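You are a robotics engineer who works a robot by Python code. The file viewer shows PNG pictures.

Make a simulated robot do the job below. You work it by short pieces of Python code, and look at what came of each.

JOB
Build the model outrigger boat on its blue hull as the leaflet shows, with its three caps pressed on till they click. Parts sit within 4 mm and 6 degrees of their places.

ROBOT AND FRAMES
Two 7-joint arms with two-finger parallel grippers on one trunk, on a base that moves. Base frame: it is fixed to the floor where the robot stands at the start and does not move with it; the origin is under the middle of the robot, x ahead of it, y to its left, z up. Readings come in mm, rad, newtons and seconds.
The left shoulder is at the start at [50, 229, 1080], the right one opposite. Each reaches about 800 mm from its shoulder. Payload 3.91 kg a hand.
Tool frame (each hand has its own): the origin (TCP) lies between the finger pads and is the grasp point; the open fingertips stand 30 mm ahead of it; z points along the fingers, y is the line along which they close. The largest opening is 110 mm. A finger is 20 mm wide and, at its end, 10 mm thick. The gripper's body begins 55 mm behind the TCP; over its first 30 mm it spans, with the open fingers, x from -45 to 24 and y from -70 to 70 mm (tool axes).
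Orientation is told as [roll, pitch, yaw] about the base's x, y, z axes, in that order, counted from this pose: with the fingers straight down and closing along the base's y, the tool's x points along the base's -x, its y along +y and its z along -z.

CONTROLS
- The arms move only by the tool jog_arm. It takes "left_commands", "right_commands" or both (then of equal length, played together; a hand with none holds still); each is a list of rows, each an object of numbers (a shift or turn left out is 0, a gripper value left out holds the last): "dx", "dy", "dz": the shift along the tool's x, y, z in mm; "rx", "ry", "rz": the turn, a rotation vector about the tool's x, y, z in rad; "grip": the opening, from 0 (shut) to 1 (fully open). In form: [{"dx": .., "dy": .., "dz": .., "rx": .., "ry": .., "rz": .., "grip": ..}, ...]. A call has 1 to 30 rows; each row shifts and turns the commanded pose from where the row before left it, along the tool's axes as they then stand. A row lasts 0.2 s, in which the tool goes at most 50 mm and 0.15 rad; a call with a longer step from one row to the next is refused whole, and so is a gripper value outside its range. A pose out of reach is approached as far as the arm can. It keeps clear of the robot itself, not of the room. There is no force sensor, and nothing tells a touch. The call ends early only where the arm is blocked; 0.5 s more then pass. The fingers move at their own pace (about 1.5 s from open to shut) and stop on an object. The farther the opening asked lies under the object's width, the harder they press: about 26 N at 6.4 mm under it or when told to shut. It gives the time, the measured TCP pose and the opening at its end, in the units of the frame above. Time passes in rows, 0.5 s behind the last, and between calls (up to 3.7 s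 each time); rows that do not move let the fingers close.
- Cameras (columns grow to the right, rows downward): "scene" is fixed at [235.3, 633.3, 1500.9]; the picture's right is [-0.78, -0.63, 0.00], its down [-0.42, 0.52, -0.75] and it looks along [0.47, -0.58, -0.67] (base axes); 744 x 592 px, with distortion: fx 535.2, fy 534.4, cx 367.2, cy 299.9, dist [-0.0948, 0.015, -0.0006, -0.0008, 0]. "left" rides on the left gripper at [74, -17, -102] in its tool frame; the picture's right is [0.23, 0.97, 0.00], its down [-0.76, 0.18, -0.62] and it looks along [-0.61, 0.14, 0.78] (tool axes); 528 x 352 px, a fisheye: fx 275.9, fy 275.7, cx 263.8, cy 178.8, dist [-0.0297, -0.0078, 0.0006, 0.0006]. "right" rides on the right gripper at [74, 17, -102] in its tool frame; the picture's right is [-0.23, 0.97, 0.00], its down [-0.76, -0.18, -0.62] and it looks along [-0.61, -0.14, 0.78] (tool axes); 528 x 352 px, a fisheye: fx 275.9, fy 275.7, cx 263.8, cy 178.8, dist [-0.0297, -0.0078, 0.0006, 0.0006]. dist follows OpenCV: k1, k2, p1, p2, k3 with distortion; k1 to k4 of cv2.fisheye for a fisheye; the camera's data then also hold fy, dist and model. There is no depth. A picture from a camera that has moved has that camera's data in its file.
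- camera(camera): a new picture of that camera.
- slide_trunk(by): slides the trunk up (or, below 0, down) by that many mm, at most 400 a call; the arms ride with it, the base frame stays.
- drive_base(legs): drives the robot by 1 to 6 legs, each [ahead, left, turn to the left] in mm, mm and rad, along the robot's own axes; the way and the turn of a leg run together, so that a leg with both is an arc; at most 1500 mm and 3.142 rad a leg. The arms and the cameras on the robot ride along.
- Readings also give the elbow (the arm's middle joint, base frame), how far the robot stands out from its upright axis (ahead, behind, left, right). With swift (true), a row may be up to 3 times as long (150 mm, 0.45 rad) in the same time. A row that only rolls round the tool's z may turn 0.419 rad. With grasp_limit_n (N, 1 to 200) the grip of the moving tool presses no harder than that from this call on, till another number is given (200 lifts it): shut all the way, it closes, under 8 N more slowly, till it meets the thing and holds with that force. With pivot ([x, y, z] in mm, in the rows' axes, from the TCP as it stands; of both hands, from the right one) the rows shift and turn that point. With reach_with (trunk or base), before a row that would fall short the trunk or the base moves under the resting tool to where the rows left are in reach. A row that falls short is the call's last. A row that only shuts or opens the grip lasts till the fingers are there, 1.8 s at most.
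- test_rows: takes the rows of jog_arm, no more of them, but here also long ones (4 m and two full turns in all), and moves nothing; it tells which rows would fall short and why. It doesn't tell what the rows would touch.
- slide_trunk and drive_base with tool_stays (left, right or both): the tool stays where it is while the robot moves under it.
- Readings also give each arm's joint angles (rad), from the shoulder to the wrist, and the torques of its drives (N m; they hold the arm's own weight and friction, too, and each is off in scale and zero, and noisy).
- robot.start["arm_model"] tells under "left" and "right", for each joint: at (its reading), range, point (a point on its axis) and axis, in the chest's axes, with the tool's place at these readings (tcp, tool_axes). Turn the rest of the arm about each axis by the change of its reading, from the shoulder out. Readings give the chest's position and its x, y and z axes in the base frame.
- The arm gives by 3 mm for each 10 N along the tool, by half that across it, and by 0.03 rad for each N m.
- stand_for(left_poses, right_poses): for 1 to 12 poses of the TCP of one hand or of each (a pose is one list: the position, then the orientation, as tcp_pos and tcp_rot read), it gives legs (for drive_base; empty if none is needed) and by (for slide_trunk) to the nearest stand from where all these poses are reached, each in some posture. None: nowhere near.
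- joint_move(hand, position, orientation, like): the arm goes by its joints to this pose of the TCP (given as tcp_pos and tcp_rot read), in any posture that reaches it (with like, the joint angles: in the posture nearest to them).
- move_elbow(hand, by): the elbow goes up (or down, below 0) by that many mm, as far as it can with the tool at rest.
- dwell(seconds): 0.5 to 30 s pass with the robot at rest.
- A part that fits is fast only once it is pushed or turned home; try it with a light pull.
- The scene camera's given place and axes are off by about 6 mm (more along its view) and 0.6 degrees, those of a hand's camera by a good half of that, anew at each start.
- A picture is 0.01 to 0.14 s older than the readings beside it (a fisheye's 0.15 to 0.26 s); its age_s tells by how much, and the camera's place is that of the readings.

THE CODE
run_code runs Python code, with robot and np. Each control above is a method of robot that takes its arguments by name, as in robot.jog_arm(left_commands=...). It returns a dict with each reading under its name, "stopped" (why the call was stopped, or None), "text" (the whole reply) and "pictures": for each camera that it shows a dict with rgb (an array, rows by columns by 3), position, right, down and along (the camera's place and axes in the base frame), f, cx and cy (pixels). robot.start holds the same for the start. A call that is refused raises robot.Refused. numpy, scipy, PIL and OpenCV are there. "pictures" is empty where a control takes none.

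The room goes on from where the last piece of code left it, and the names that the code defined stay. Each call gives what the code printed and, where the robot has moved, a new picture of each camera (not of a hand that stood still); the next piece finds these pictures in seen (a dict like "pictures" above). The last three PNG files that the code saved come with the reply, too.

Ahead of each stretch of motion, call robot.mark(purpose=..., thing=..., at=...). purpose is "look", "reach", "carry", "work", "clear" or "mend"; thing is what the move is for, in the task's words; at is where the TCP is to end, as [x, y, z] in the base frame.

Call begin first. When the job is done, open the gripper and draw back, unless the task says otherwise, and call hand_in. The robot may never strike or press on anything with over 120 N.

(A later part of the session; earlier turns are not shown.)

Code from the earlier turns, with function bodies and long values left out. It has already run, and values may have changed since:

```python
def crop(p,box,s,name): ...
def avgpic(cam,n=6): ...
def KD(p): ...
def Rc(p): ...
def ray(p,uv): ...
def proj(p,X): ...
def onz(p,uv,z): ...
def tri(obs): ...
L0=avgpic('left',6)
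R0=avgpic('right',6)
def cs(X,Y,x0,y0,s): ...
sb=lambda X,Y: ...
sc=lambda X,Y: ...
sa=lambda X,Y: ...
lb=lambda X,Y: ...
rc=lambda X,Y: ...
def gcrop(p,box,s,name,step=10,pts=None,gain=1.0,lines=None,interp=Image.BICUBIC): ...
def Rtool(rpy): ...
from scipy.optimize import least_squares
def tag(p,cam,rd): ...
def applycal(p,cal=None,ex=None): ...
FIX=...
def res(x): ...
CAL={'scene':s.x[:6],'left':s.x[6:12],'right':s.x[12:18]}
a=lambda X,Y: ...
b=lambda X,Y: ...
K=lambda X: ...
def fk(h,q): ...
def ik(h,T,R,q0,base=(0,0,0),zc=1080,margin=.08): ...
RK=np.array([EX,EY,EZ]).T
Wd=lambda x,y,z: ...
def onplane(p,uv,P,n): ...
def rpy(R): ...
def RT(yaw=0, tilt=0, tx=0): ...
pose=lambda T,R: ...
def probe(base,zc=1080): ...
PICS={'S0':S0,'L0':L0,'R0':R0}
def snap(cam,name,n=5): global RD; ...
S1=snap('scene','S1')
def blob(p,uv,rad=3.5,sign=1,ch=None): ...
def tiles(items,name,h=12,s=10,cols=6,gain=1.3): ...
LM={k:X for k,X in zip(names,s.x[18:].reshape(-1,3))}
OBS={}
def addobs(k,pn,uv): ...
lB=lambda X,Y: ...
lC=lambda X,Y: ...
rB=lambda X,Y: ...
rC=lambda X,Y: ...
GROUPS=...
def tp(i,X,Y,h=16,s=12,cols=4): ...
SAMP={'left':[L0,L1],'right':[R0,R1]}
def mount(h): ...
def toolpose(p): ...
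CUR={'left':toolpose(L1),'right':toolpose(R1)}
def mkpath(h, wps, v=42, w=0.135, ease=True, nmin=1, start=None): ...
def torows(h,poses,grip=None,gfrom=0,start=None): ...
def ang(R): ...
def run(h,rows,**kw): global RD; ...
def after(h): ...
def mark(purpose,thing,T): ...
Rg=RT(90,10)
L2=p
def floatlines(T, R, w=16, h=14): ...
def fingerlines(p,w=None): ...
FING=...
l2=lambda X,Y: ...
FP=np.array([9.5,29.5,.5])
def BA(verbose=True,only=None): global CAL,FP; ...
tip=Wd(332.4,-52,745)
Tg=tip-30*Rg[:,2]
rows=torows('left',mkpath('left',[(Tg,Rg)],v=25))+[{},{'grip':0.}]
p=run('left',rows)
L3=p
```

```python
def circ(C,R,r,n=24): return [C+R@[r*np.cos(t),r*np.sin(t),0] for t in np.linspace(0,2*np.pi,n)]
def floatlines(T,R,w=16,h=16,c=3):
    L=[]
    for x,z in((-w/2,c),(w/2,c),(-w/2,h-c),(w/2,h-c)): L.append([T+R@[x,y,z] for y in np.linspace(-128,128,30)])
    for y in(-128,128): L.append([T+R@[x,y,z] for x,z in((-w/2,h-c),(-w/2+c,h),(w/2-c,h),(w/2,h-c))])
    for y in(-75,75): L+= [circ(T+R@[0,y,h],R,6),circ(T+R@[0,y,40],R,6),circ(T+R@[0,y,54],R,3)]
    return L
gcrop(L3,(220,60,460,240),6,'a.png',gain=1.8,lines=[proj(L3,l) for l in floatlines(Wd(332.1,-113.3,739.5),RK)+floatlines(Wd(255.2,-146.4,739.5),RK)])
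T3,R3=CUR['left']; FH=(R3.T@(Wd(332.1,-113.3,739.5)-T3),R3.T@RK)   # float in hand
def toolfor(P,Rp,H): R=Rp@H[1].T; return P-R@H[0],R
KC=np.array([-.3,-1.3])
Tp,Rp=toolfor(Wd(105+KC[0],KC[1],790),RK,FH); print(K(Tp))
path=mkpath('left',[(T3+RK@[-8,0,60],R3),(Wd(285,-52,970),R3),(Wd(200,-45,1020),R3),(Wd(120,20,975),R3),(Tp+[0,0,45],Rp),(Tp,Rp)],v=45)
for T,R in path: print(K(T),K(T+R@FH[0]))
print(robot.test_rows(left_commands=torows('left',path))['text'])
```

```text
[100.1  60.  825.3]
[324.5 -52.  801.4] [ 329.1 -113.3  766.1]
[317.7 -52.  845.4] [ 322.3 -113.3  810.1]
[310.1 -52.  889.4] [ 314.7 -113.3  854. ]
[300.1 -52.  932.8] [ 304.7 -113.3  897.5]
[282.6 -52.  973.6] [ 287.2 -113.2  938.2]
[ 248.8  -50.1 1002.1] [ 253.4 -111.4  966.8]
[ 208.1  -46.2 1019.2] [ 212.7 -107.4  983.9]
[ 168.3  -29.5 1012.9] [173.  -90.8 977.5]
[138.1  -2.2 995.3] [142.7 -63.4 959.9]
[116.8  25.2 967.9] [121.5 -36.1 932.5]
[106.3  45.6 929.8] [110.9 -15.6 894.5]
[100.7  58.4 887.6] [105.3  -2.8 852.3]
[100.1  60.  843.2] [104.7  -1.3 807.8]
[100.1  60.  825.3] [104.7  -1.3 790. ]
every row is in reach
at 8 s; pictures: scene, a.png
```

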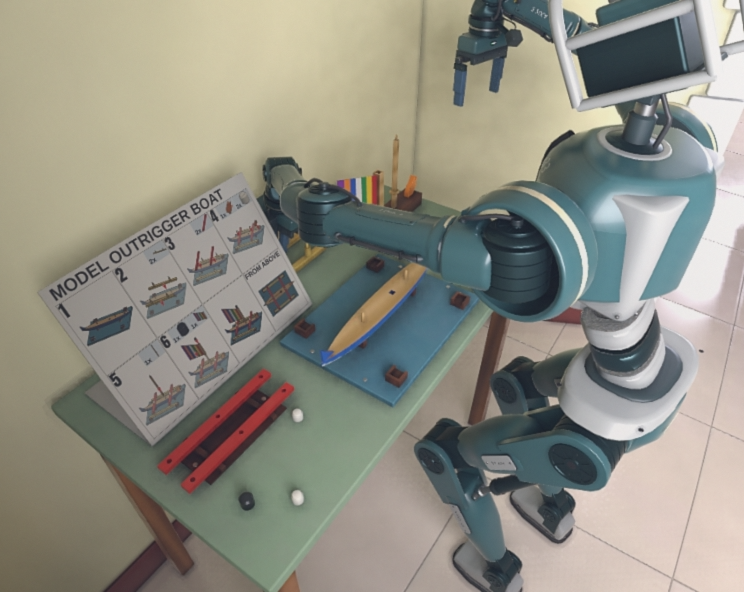

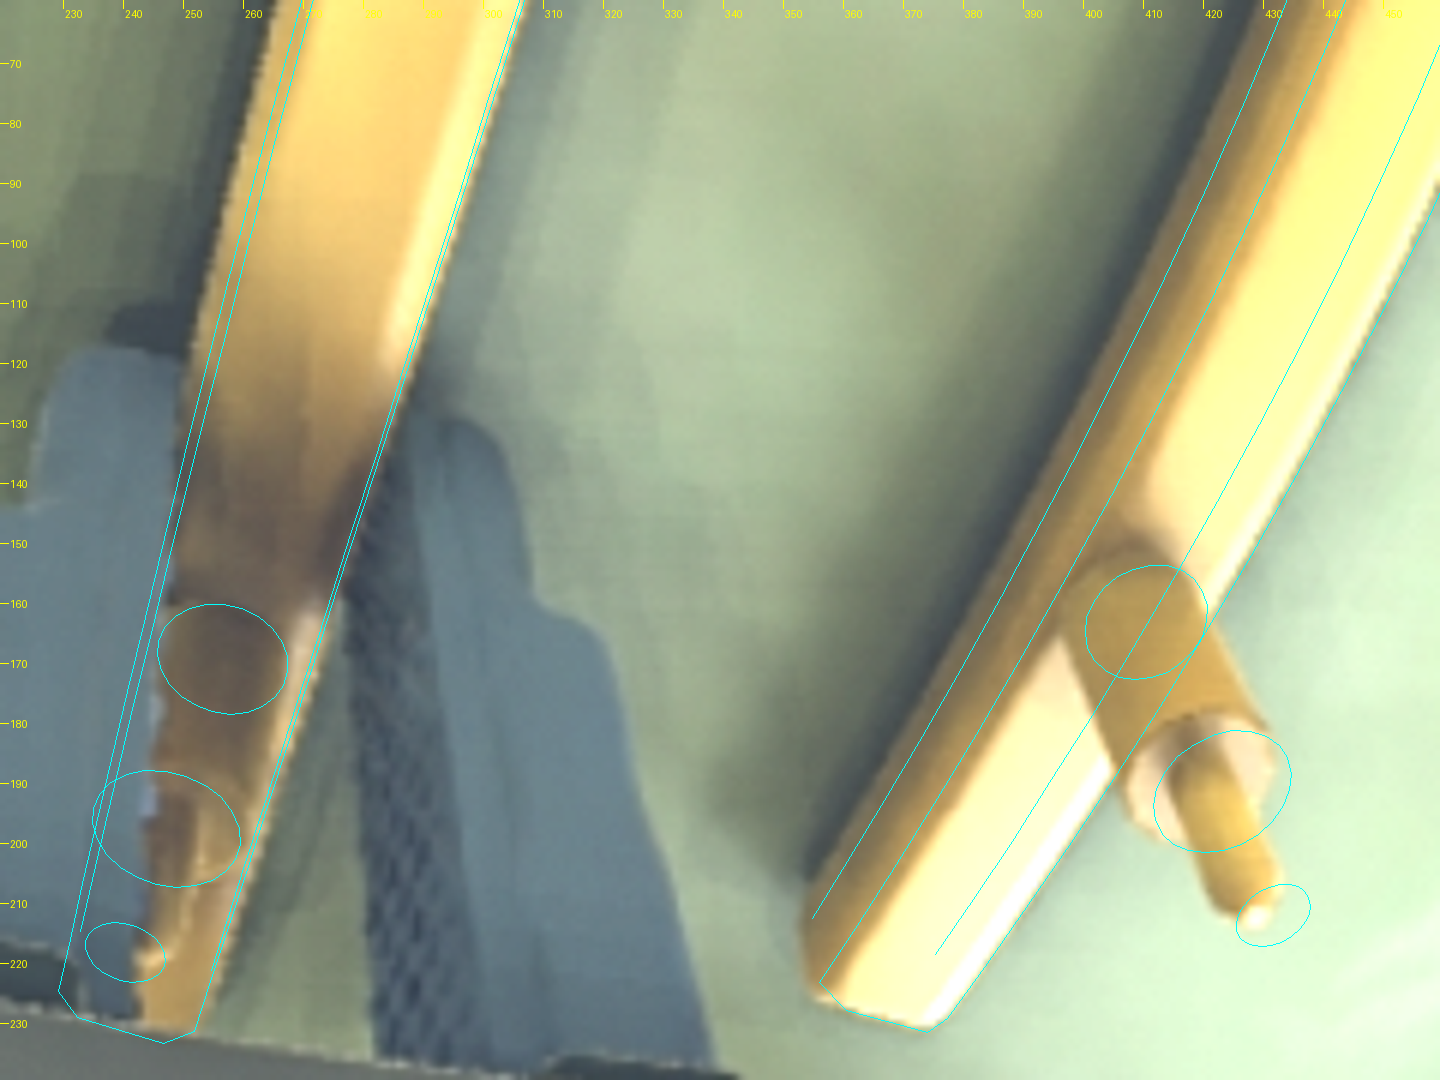

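```python
path=mkpath('left',[(T3+RK@[-8,0,60],R3),(Wd(285,-52,975),R3),(Wd(200,-45,1028),R3),(Wd(120,20,980),R3),(Tp+[0,0,45],Rp),(Tp,Rp)],v=42)
mark('carry','far float',Tp-[0,0,30])
L4=run('left',torows('left',path)); R4=after('right'); S4=snap('scene','S4',8)
def cradlelines(cx,cy,sg,z=770):
    return [[Wd(cx+x,cy+sg*y,z) for x,y in((-9.7,108),(-9.7,130.5),(9.7,130.5),(9.7,108),(15,108),(15,136),(-15,136),(-15,108),(-9.7,108))]]
def inhand(h,H): T,R=CUR[h]; return T+R@H[0],R@H[1]
LL=floatlines(*inhand('left',FH),w=18)+cradlelines(105+KC[0],KC[1],1)+cradlelines(105+KC[0],KC[1],-1)
gcrop(L4,(180,0,420,240),5,'a.png',gain=1.5,lines=[proj(L4,l) for l in LL])
gcrop(R4,(380,0,528,80),10,'b.png',gain=1.5,lines=[proj(R4,l) for l in LL])
gcrop(S4,(280,230,420,350),10,'c.png',gain=1.5,lines=[proj(S4,l) for l in LL])
```

```text
L4 t 12.0 tcp [100.8  59.9 825.2] read [100.7  60.5 826.3] ang [90.12 10.2   0.08] w 17.2 
  q [ 1.545  1.103 -1.784  2.108 -1.876  1.319 -0.295] tau [ 8.27 -0.44  7.32  0.72 -0.15  0.11  0.13] elbow [ -44.6  331.2 1074.3] chest [349.3, -116.7, 1082.5]
R5 t 12.0 tcp [  33.1 -391.4 1099.5] read [  33.4 -391.  1099.5] ang [-12.42  -0.11   0.02] w 109.8 
  q [ 1.857  0.7   -1.292  1.648 -1.293  2.005 -2.1  ] tau [ 8.94 -1.42  7.2  -1.25  0.09  0.1   0.11] elbow [-162.2 -572.7 1157.7] chest [349.3, -116.7, 1082.5]
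at 12 s; pictures: scene, left, a.png, b.png, c.png
```

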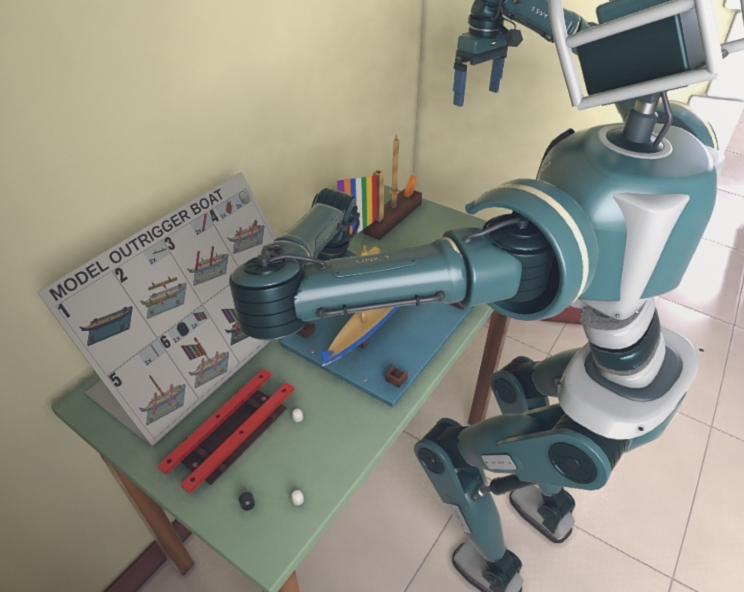

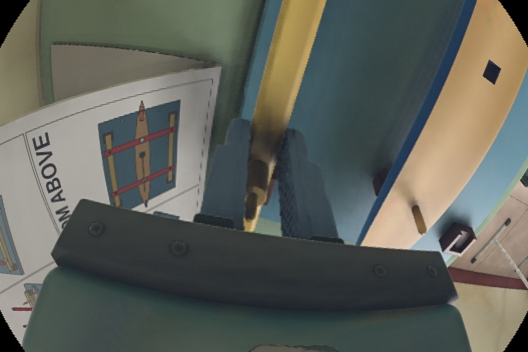

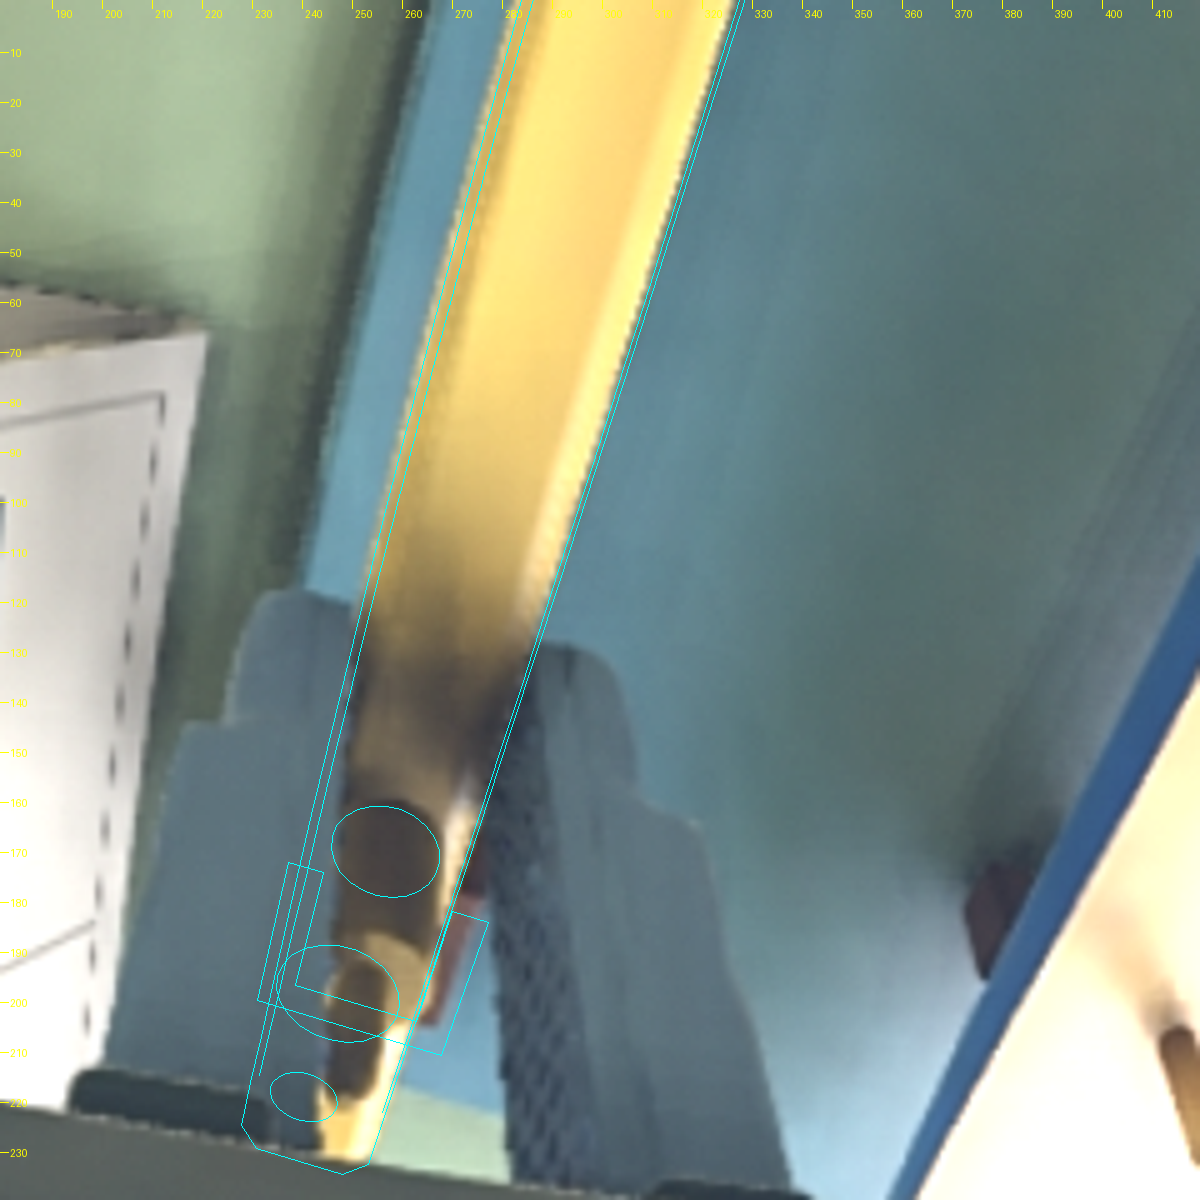

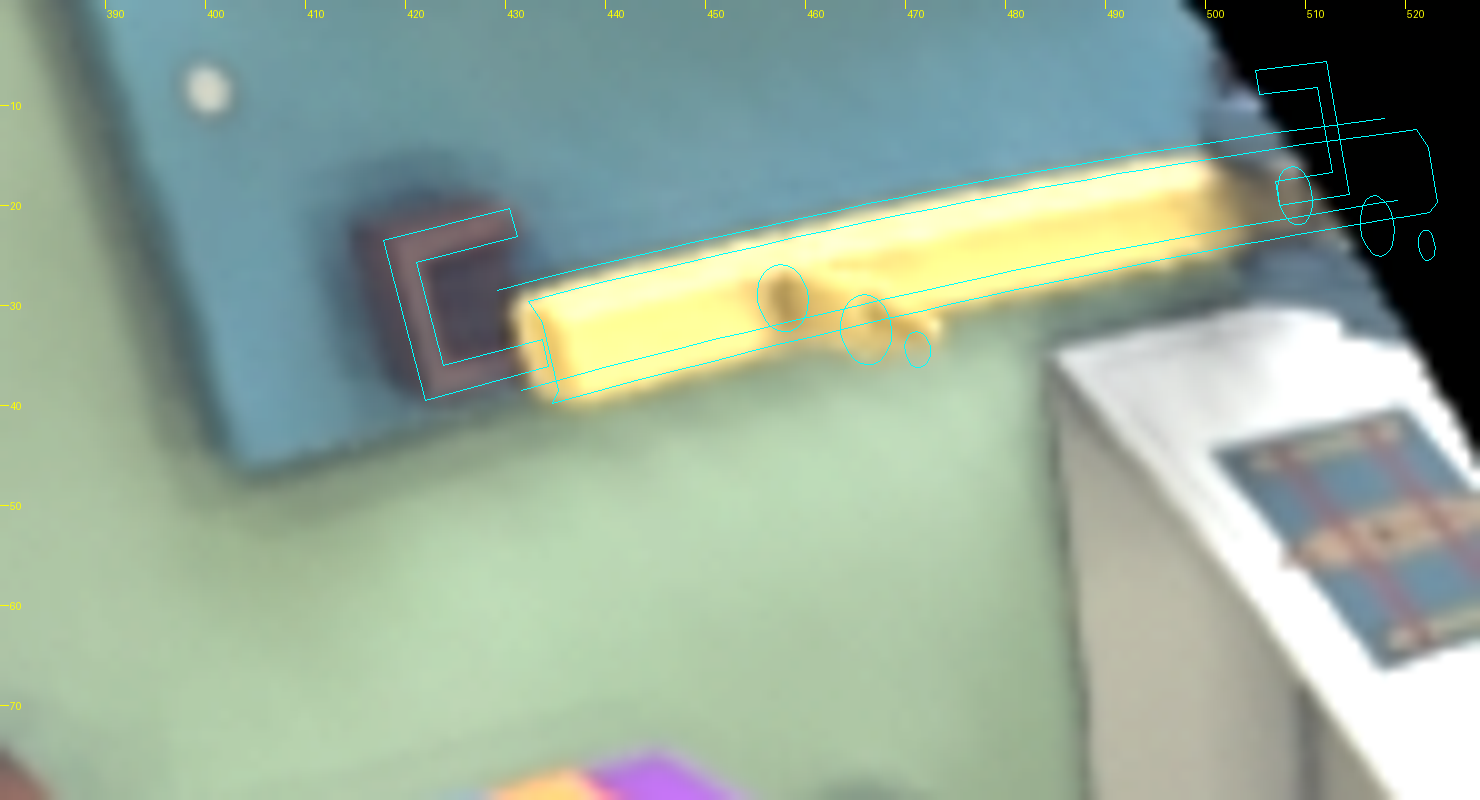

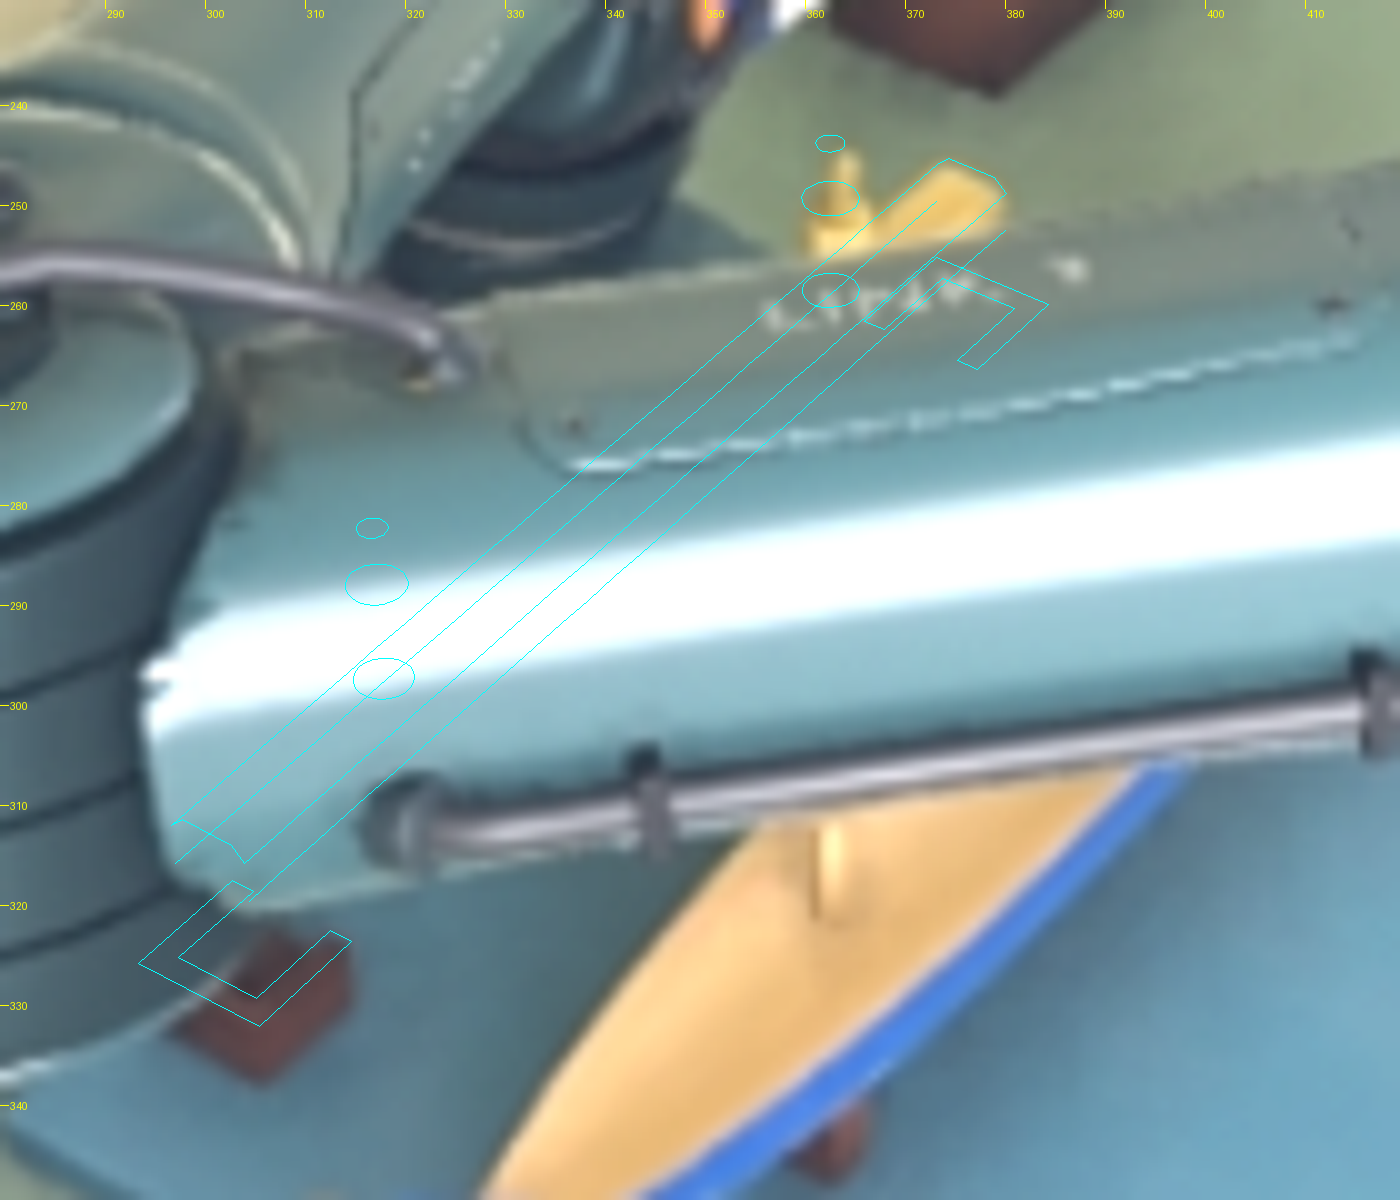

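```python
LL=cradlelines(105+KC[0],KC[1],1)+cradlelines(-105+KC[0],KC[1],1)+[[Wd(-.3,73.7,803),Wd(-.3,73.7,822)]]
gcrop(L4,(350,30,528,270),6,'a.png',gain=1.5,lines=[proj(L4,l) for l in LL])
gcrop(L4,(230,140,310,240),12,'b.png',gain=2,lines=[proj(L4,l) for l in LL])
gcrop(S1,(345,255,435,335),14,'c.png',gain=1.3,lines=[proj(S1,l) for l in LL+[[Wd(-.3,-76.3,803),Wd(-.3,-76.3,822)]]])
```

```text
at 12 s; pictures: a.png, b.png, c.png
```

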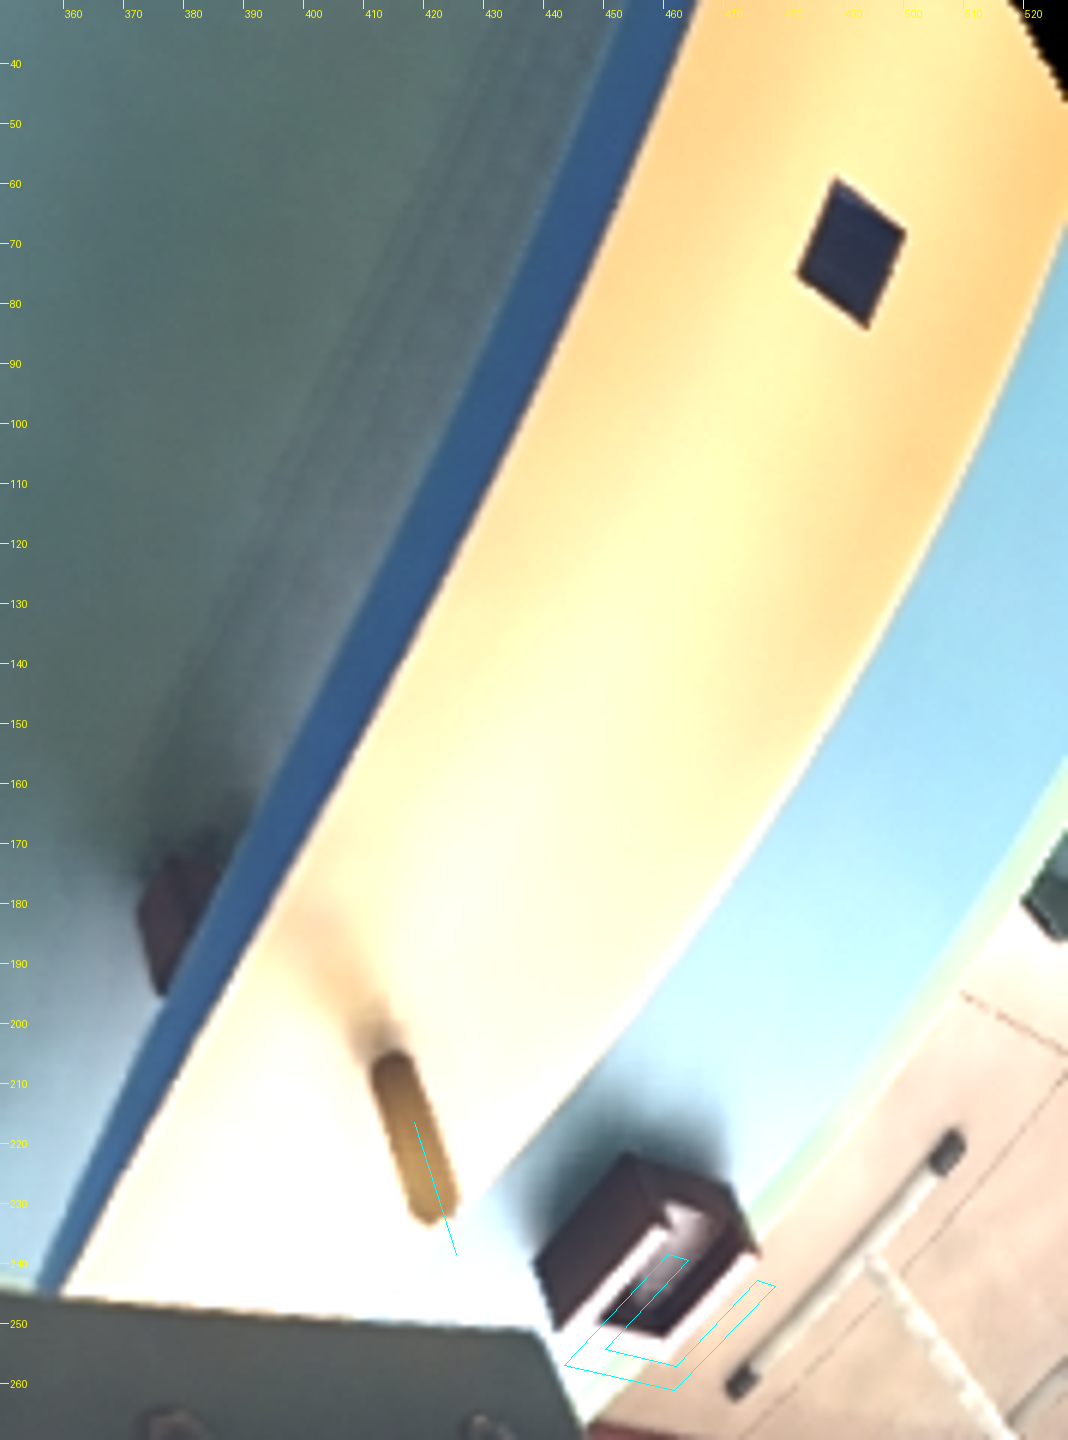

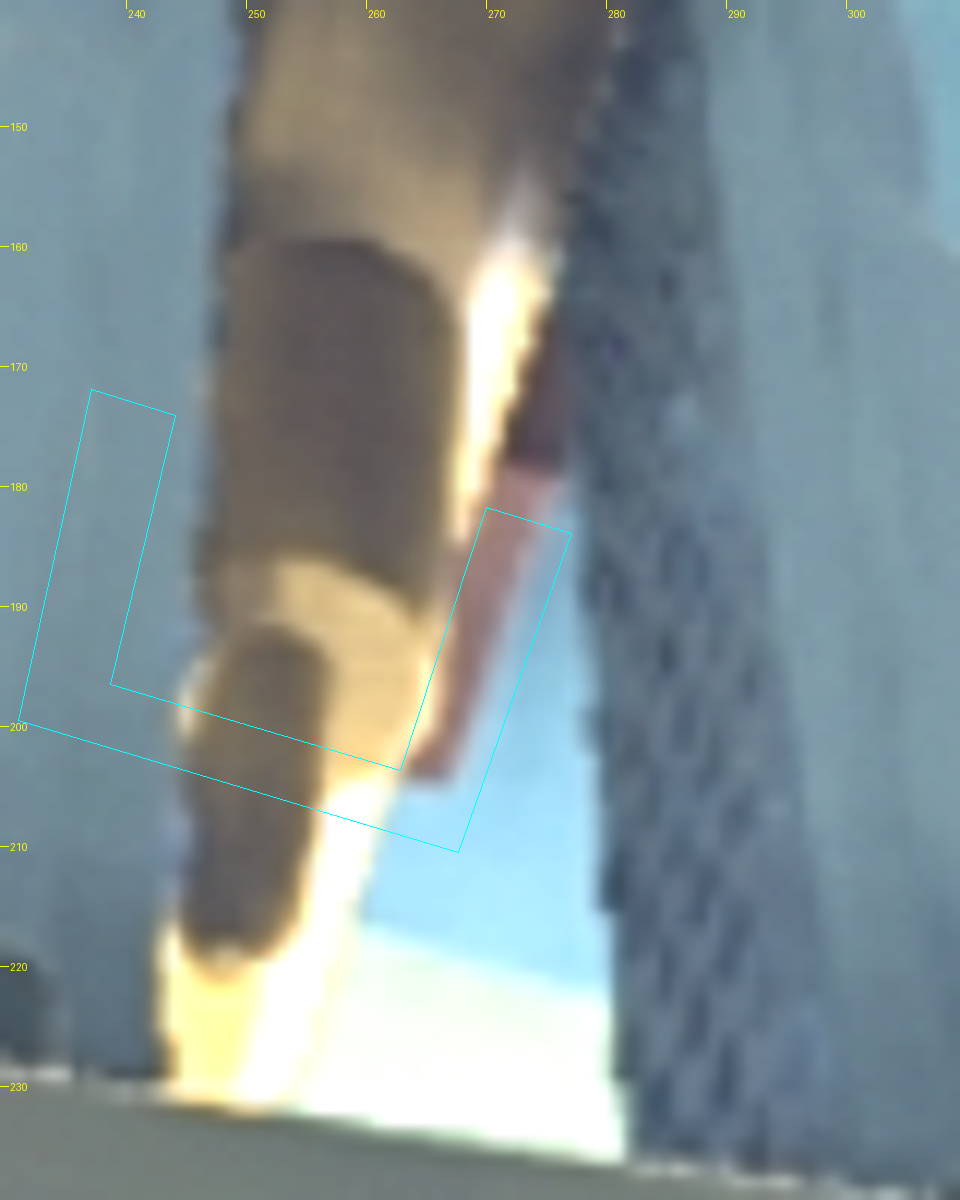

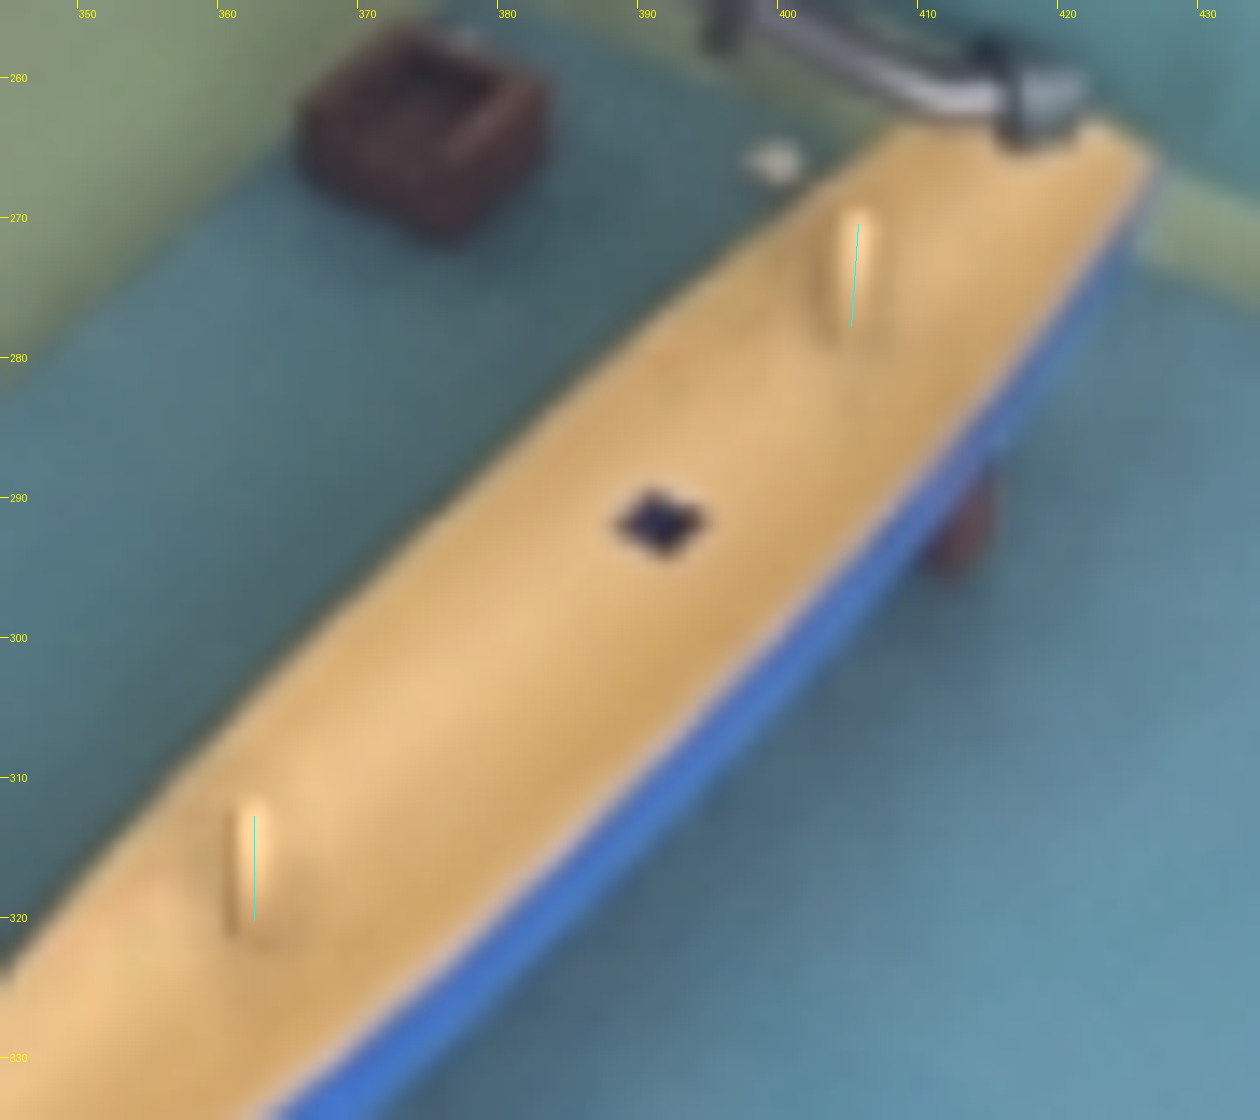

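```python
r=robot.camera(camera='left'); q=r['pictures']['left']; print(r['text'],q['age_s'],q['position'],L4['pos0'],L4['age_s'])
print(blob(q,(491,72),14,-1),blob(L4,(491,72),14,-1),blob(seen['left'],(491,72),14,-1))
```

```text
taken 0.24 [798.   15.2 928.7] [798.   15.2 928.7] 0.24
[491.3909  71.8184] [491.391   71.8167] [491.3934  71.8202]
at 12 s; pictures: none, as the robot has not moved
```

```python
RD=robot.dwell(seconds=0.5); L6=after('left'); print(blob(L6,(491,72),14,-1),L6['pos0'],L4['pos0'])
R6=after('right')
```

```text
L6 t 12.5 tcp [100.6  59.9 825.9] read [100.4  60.4 826.8] ang [90.09 10.16  0.08] w 17.2 
  q [ 1.545  1.103 -1.782  2.11  -1.874  1.321 -0.295] tau [ 8.56 -0.3   7.22  0.59 -0.21  0.13  0.13] elbow [ -44.6  331.2 1074.3] chest [349.2, -116.7, 1082.5]
[496.1866  76.5985] [797.9  15.1 929.2] [798.   15.2 928.7]
R7 t 12.5 tcp [  33.1 -391.3 1099.5] read [  33.3 -390.9 1099.5] ang [-12.41  -0.11  -0.  ] w 109.8 
  q [ 1.857  0.7   -1.292  1.648 -1.292  2.005 -2.1  ] tau [ 8.76 -1.38  7.28 -1.39  0.11  0.03  0.09] elbow [-162.2 -572.7 1157.7] chest [349.2, -116.7, 1082.5]
at 13 s; pictures: scene
```

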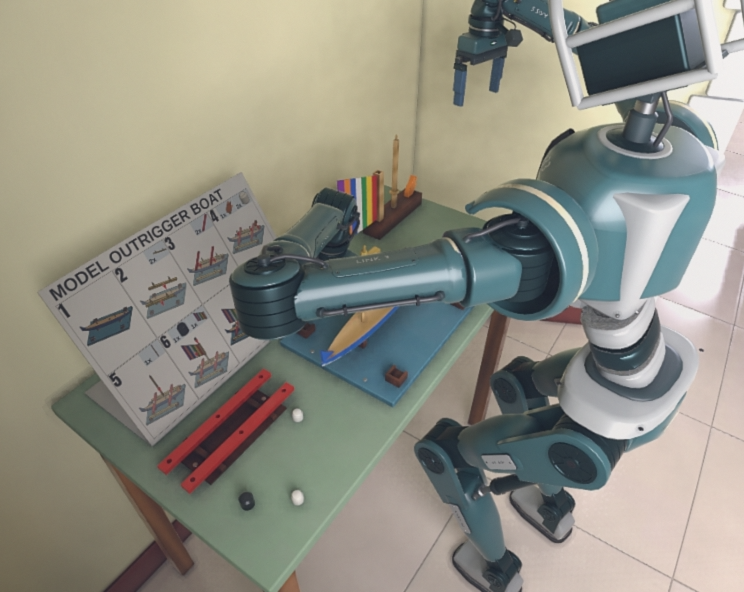

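```python
gcrop(L6,(380,50,528,280),6,'a.png',gain=1.3,lines=[proj(L6,l) for l in LL])
FL_=floatlines(*inhand('left',FH),w=18)
gcrop(L6,(230,140,310,240),12,'b.png',gain=2,lines=[proj(L6,l) for l in LL+FL_])
gcrop(R6,(390,0,510,60),13,'c.png',gain=1.2,lines=[proj(R6,l) for l in FL_+cradlelines(105+KC[0],KC[1],-1)])
```

```text
at 13 s; pictures: a.png, b.png, c.png
```

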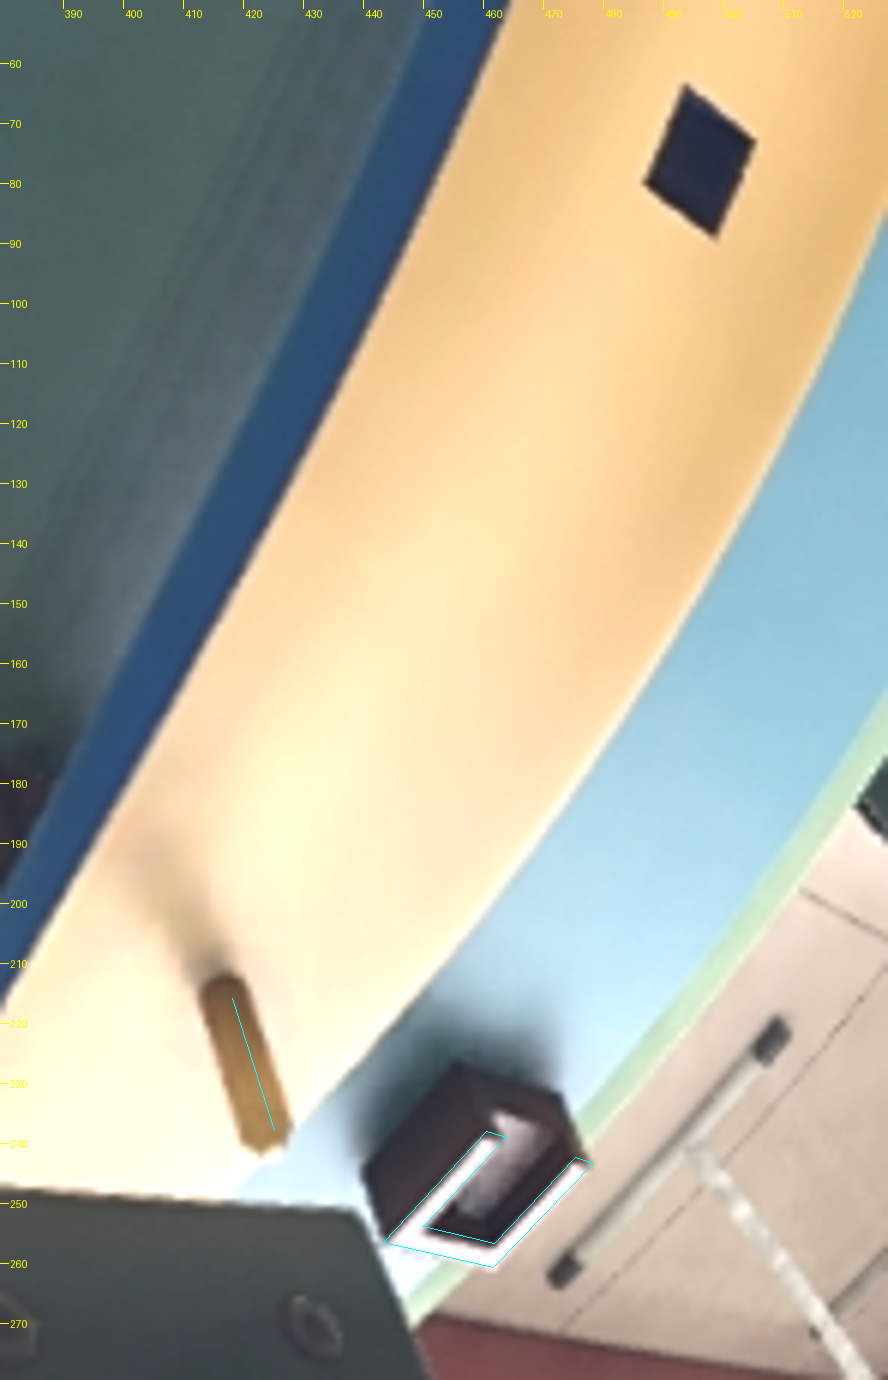

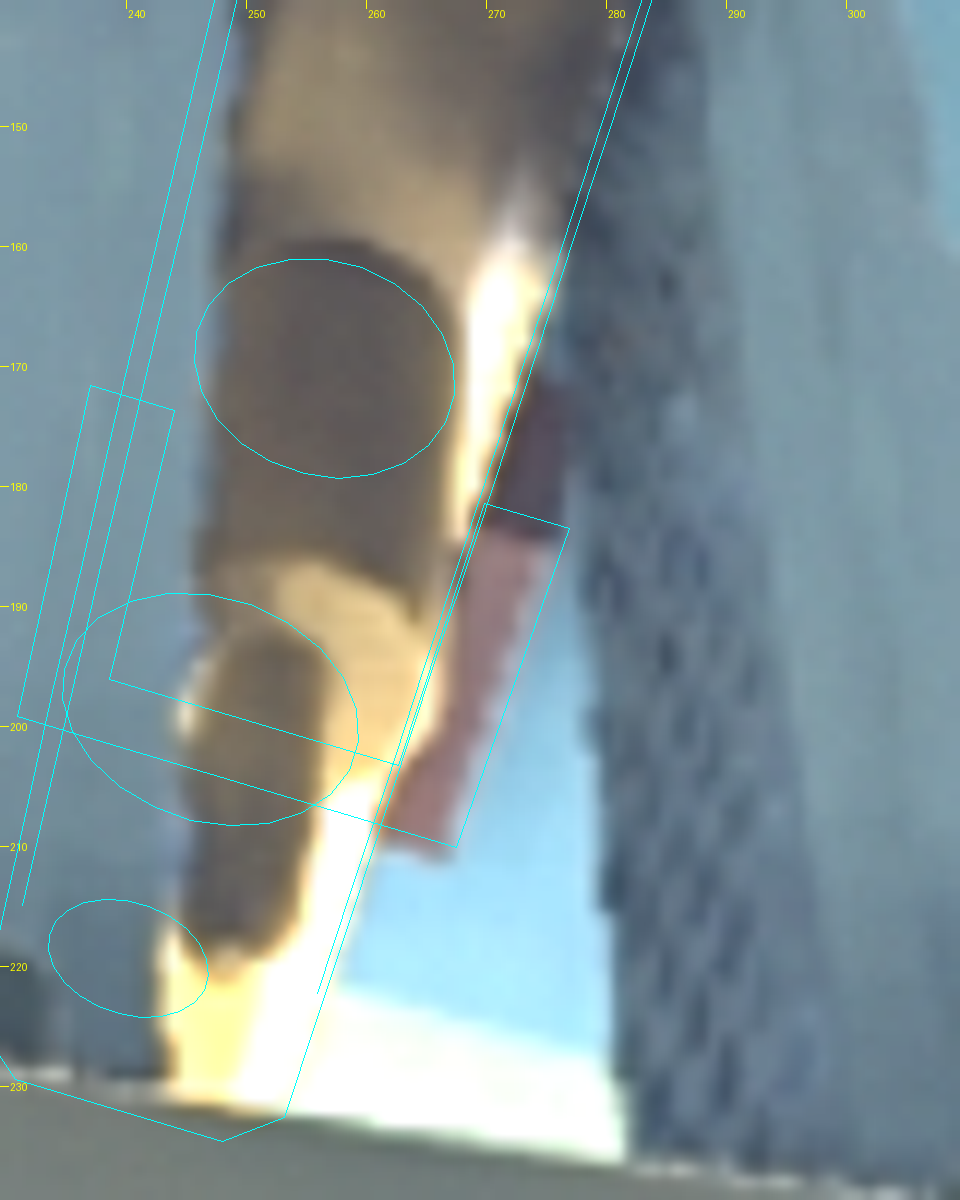

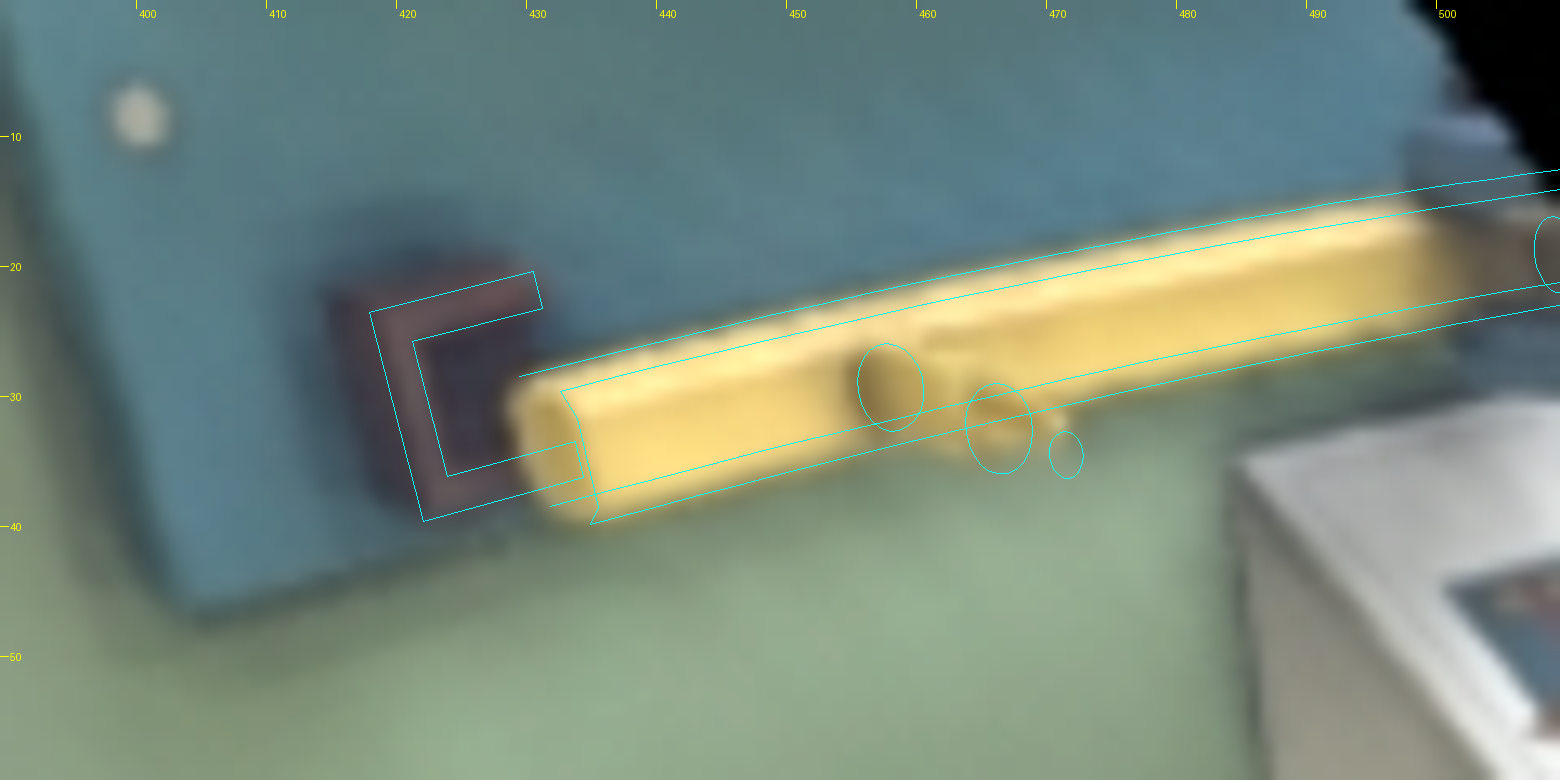

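```python
for k in OBS: OBS[k].pop('L2',None)
l6=lambda X,Y:cs(X,Y,380,50,6); l6b=lambda X,Y:cs(X,Y,230,140,12); l3=lambda X,Y:cs(X,Y,220,60,6); s1=lambda X,Y:cs(X,Y,345,255,14)
addobs('masthole','L6',(496.3,76.4)); addobs('masthole','S1',blob(S1,s1(660,523),4.5,-1))
addobs('pegS','L6',l6(266,1133)); addobs('pegS','S1',s1(254,817))
def ao(k,o):
    for p,uv in o: addobs(k,[n for n in PICS if PICS[n] is p][0],uv)
ao('cFLin_n',[tp(1,682,155),tp(6,985,603)]);ao('cFLin_f',[tp(1,662,287),tp(6,890,555)])
ao('cFLout_n',[tp(1,717,125),tp(6,985,632),(L6,l6b(452,862))]);ao('cFLop_n',[tp(1,520,88),tp(6,1098,540),(L6,l6b(565,545))])
ao('cFRin_n',[tp(0,128,133),tp(7,1350,543)]);ao('cFRin_f',[tp(0,130,283),tp(7,1378,665)])
ao('cNLin_n',[tp(2,1032,145),tp(4,222,607),(L6,l6(494,1249))]);ao('cNLin_f',[tp(2,1022,283),tp(4,112,552),(L6,l6(425,1228))])
ao('cNRin_n',[tp(3,1318,158),tp(5,670,530)]);ao('cNRin_f',[tp(3,1342,272),tp(5,575,495)])
GROUPS.append(['cFLin_n','cFLin_f','cFLout_n','cFLop_n','cFRin_n','cFRin_f','cNLin_n','cNLin_f','cNRin_n','cNRin_f'])
addobs('nfL','L3',l3(1249,897)); addobs('nfEnd','L3',l3(872,1015)); addobs('scrC','R7',blob(R6,(400.3,8.5),3.5,1))
OBS['nfSh']={'L3':l3(1202,778),'L1':lB(975,448)}
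BA()
```

```text
{'scene': array([-5.4805,  8.1434,  0.1524, -0.0048,  0.0001, -0.0033]), 'left': array([-1.135 , -1.3115,  1.551 , -0.004 ,  0.0055, -0.001 ]), 'right': array([ 0.0241,  1.3725,  3.4138, -0.0012, -0.0019, -0.0007])} [ 9.781  29.689   1.0308]
sd [2.0461 1.731  1.5137 0.0019 0.002  0.0015 0.3426 0.4449 0.8021 0.0017 0.0017 0.0013 0.3739 0.5089 0.8584 0.0019 0.0016 0.0014]
fing [-0.   0.4 -0.  -0.4  0.  -0.2 -0.5  0.8 -0.3  0.3 -0.2 -0.1  0.  -0.1  0.1  0.1  0.3  0.9  0.1 -0.3 -0.3 -0.7]
scrA [-61.8 154.1 754.3] S0:[ 0.1 -0.1] L0:[0.2 0.2] R0:[-0.2 -0.1]
scrB [ 58.5 154.1 754.3] S0:[ 0.3 -0.4] L0:[0.6 0. ] L1:[-0.   0.1]
scrC [  59.9 -155.2  754.4] S0:[-0.1  0. ] R0:[ 0. -0.] R1:[ 0.  -0.2] R7:[-0.1  0.2]
b1h1 [ 36.1 259.6 762.1] S0:[ 0.  -0.1] L0:[-0. -0.] R0:[0.4 0.2] L1:[ 0.  -0.1]
b1h2 [ 35.9 364.7 762.2] S0:[-0.1  0. ] L0:[-0.2 -0. ] R0:[ 0.1 -0.2] L1:[0.1 0.1]
b1h3 [ 35.8 469.8 762.2] S0:[-0.1  0. ] L1:[-0.2 -0.1]
b2h1 [ 90.2 259.7 762.1] S0:[-0.1 -0.1] L0:[0.1 0.1] L1:[-0.  -0.1]
b2h2 [ 89.8 364.6 762.2] S0:[-0.1 -0.1] L0:[ 0.1 -0.1] R0:[ 0.1 -0.1] L1:[-0.2  0. ]
b2h3 [ 89.5 469.6 762.1] S0:[0. 0.] L1:[-0.  0.]
scrD [ -60.4 -155.6  754.4] S1:[0.1 0. ] L0:[0.4 0.1] R0:[-0.2 -0.1]
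bowhole [  -1.1 -150.2  802.8] L0:[-0.   0.1] R0:[-0.  -0.1]
cornNL [-129.5  167.7  750.4] S0:[0.2 0.6] L0:[-0.2  0.1] R0:[0.1 0.4]
cornNR [-129.6 -168.9  750.3] L0:[-0.2 -0.7] R0:[0.2 0.5]
cornFL [127.5 168.  750.4] S0:[-0.5  0.4] L0:[-1.  -0.3]
cornFR [ 129.5 -169.8  750.3] S0:[-0.3 -0.6] R0:[-0.4 -0. ] R1:[ 0.2 -0.4]
masttip [ 190.5 -330.7  964.9] S0:[0.2 0. ] L0:[-0.3  0.3] L1:[0.3 0.1] R1:[-0.  -0.1]
sailtop [ 190.4 -107.1  949.9] S0:[ 0.2 -0. ] L1:[ 0.1 -0.1] R1:[-0.   0.4]
sailbot [ 189.2 -111.4  787.7] S0:[ 0.6 -0. ] L1:[0.2 0.2] R1:[-0.1  0. ]
standNL [ 166.  -230.8  738.9] S0:[-0.3  0. ] L1:[ 0.1 -0.4] R1:[-0.2  0.2]
standNR [ 165.7 -429.7  738.8] S0:[ 0.  -0.4] R1:[ 0.1 -0.1]
slvtop [ 191.4 -259.6  900.8] S0:[-0.2  0. ] L1:[-0.1 -0.1]
nfL [255.4 -70.6 791.4] S0:[-0.4  0.1] L1:[0.1 0.1] L3:[ 0.1 -0. ]
ffR [ 332.1 -187.4  791.4] S0:[0.2 0.5] L1:[-0.   0.2]
ffL [332.2 -37.8 791.4] R1:[0.  0.1] L1:[ 0.  -0.1]
nfEnd [255.1 -16.4 753.3] L1:[-0.1 -0.1] L3:[-0.  0.]
masthole [ -0.6 -25.9 800.8] L6:[-0.  0.] S1:[ 0. -0.]
pegS [ -0.4  74.5 822. ] L6:[ 0.1 -0. ] S1:[-0.3  0. ]
cFLin_n [ 94.6 130.4 770.6] L1:[-0.  -0.1] S0:[-0.2 -0.1]
cFLin_f [113.2 130.4 770.6] L1:[0.1 0.2] S0:[ 0.3 -0. ]
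cFLout_n [ 89.5 135.4 770.7] L1:[ 0.4 -0.1] S0:[0.2 0.1] L6:[-0.1 -0.2]
cFLop_n [ 89.4 107.8 770.5] L1:[ 0.2 -0.4] S0:[ 0.  -0.5] L6:[-0.1  0. ]
cFRin_n [  95.5 -130.2  770.6] L1:[0.  0.1] R1:[-0.  -0.1]
cFRin_f [ 114.5 -130.6  770.6] L1:[-0.  0.] R1:[ 0. -0.]
cNLin_n [-115.6  129.5  770.7] L0:[0.2 0.5] S0:[0.3 0.3] L6:[ 0.  -0.2]
cNLin_f [-96.2 129.3 770.6] L0:[-0.3 -0. ] S0:[ 0.2 -0. ] L6:[-0.2  0.2]
cNRin_n [-114.8 -130.2  770.7] R0:[-0.1  0.1] S1:[0.  0.3]
cNRin_f [ -96.1 -130.1  770.6] R0:[-0.  -0.3] S1:[-0.2 -0.2]
nfSh [254.6 -70.1 776.4] L3:[ 0.1 -0.1] L1:[0.3 0.2]
at 13 s; pictures: none, as the robot has not moved
```

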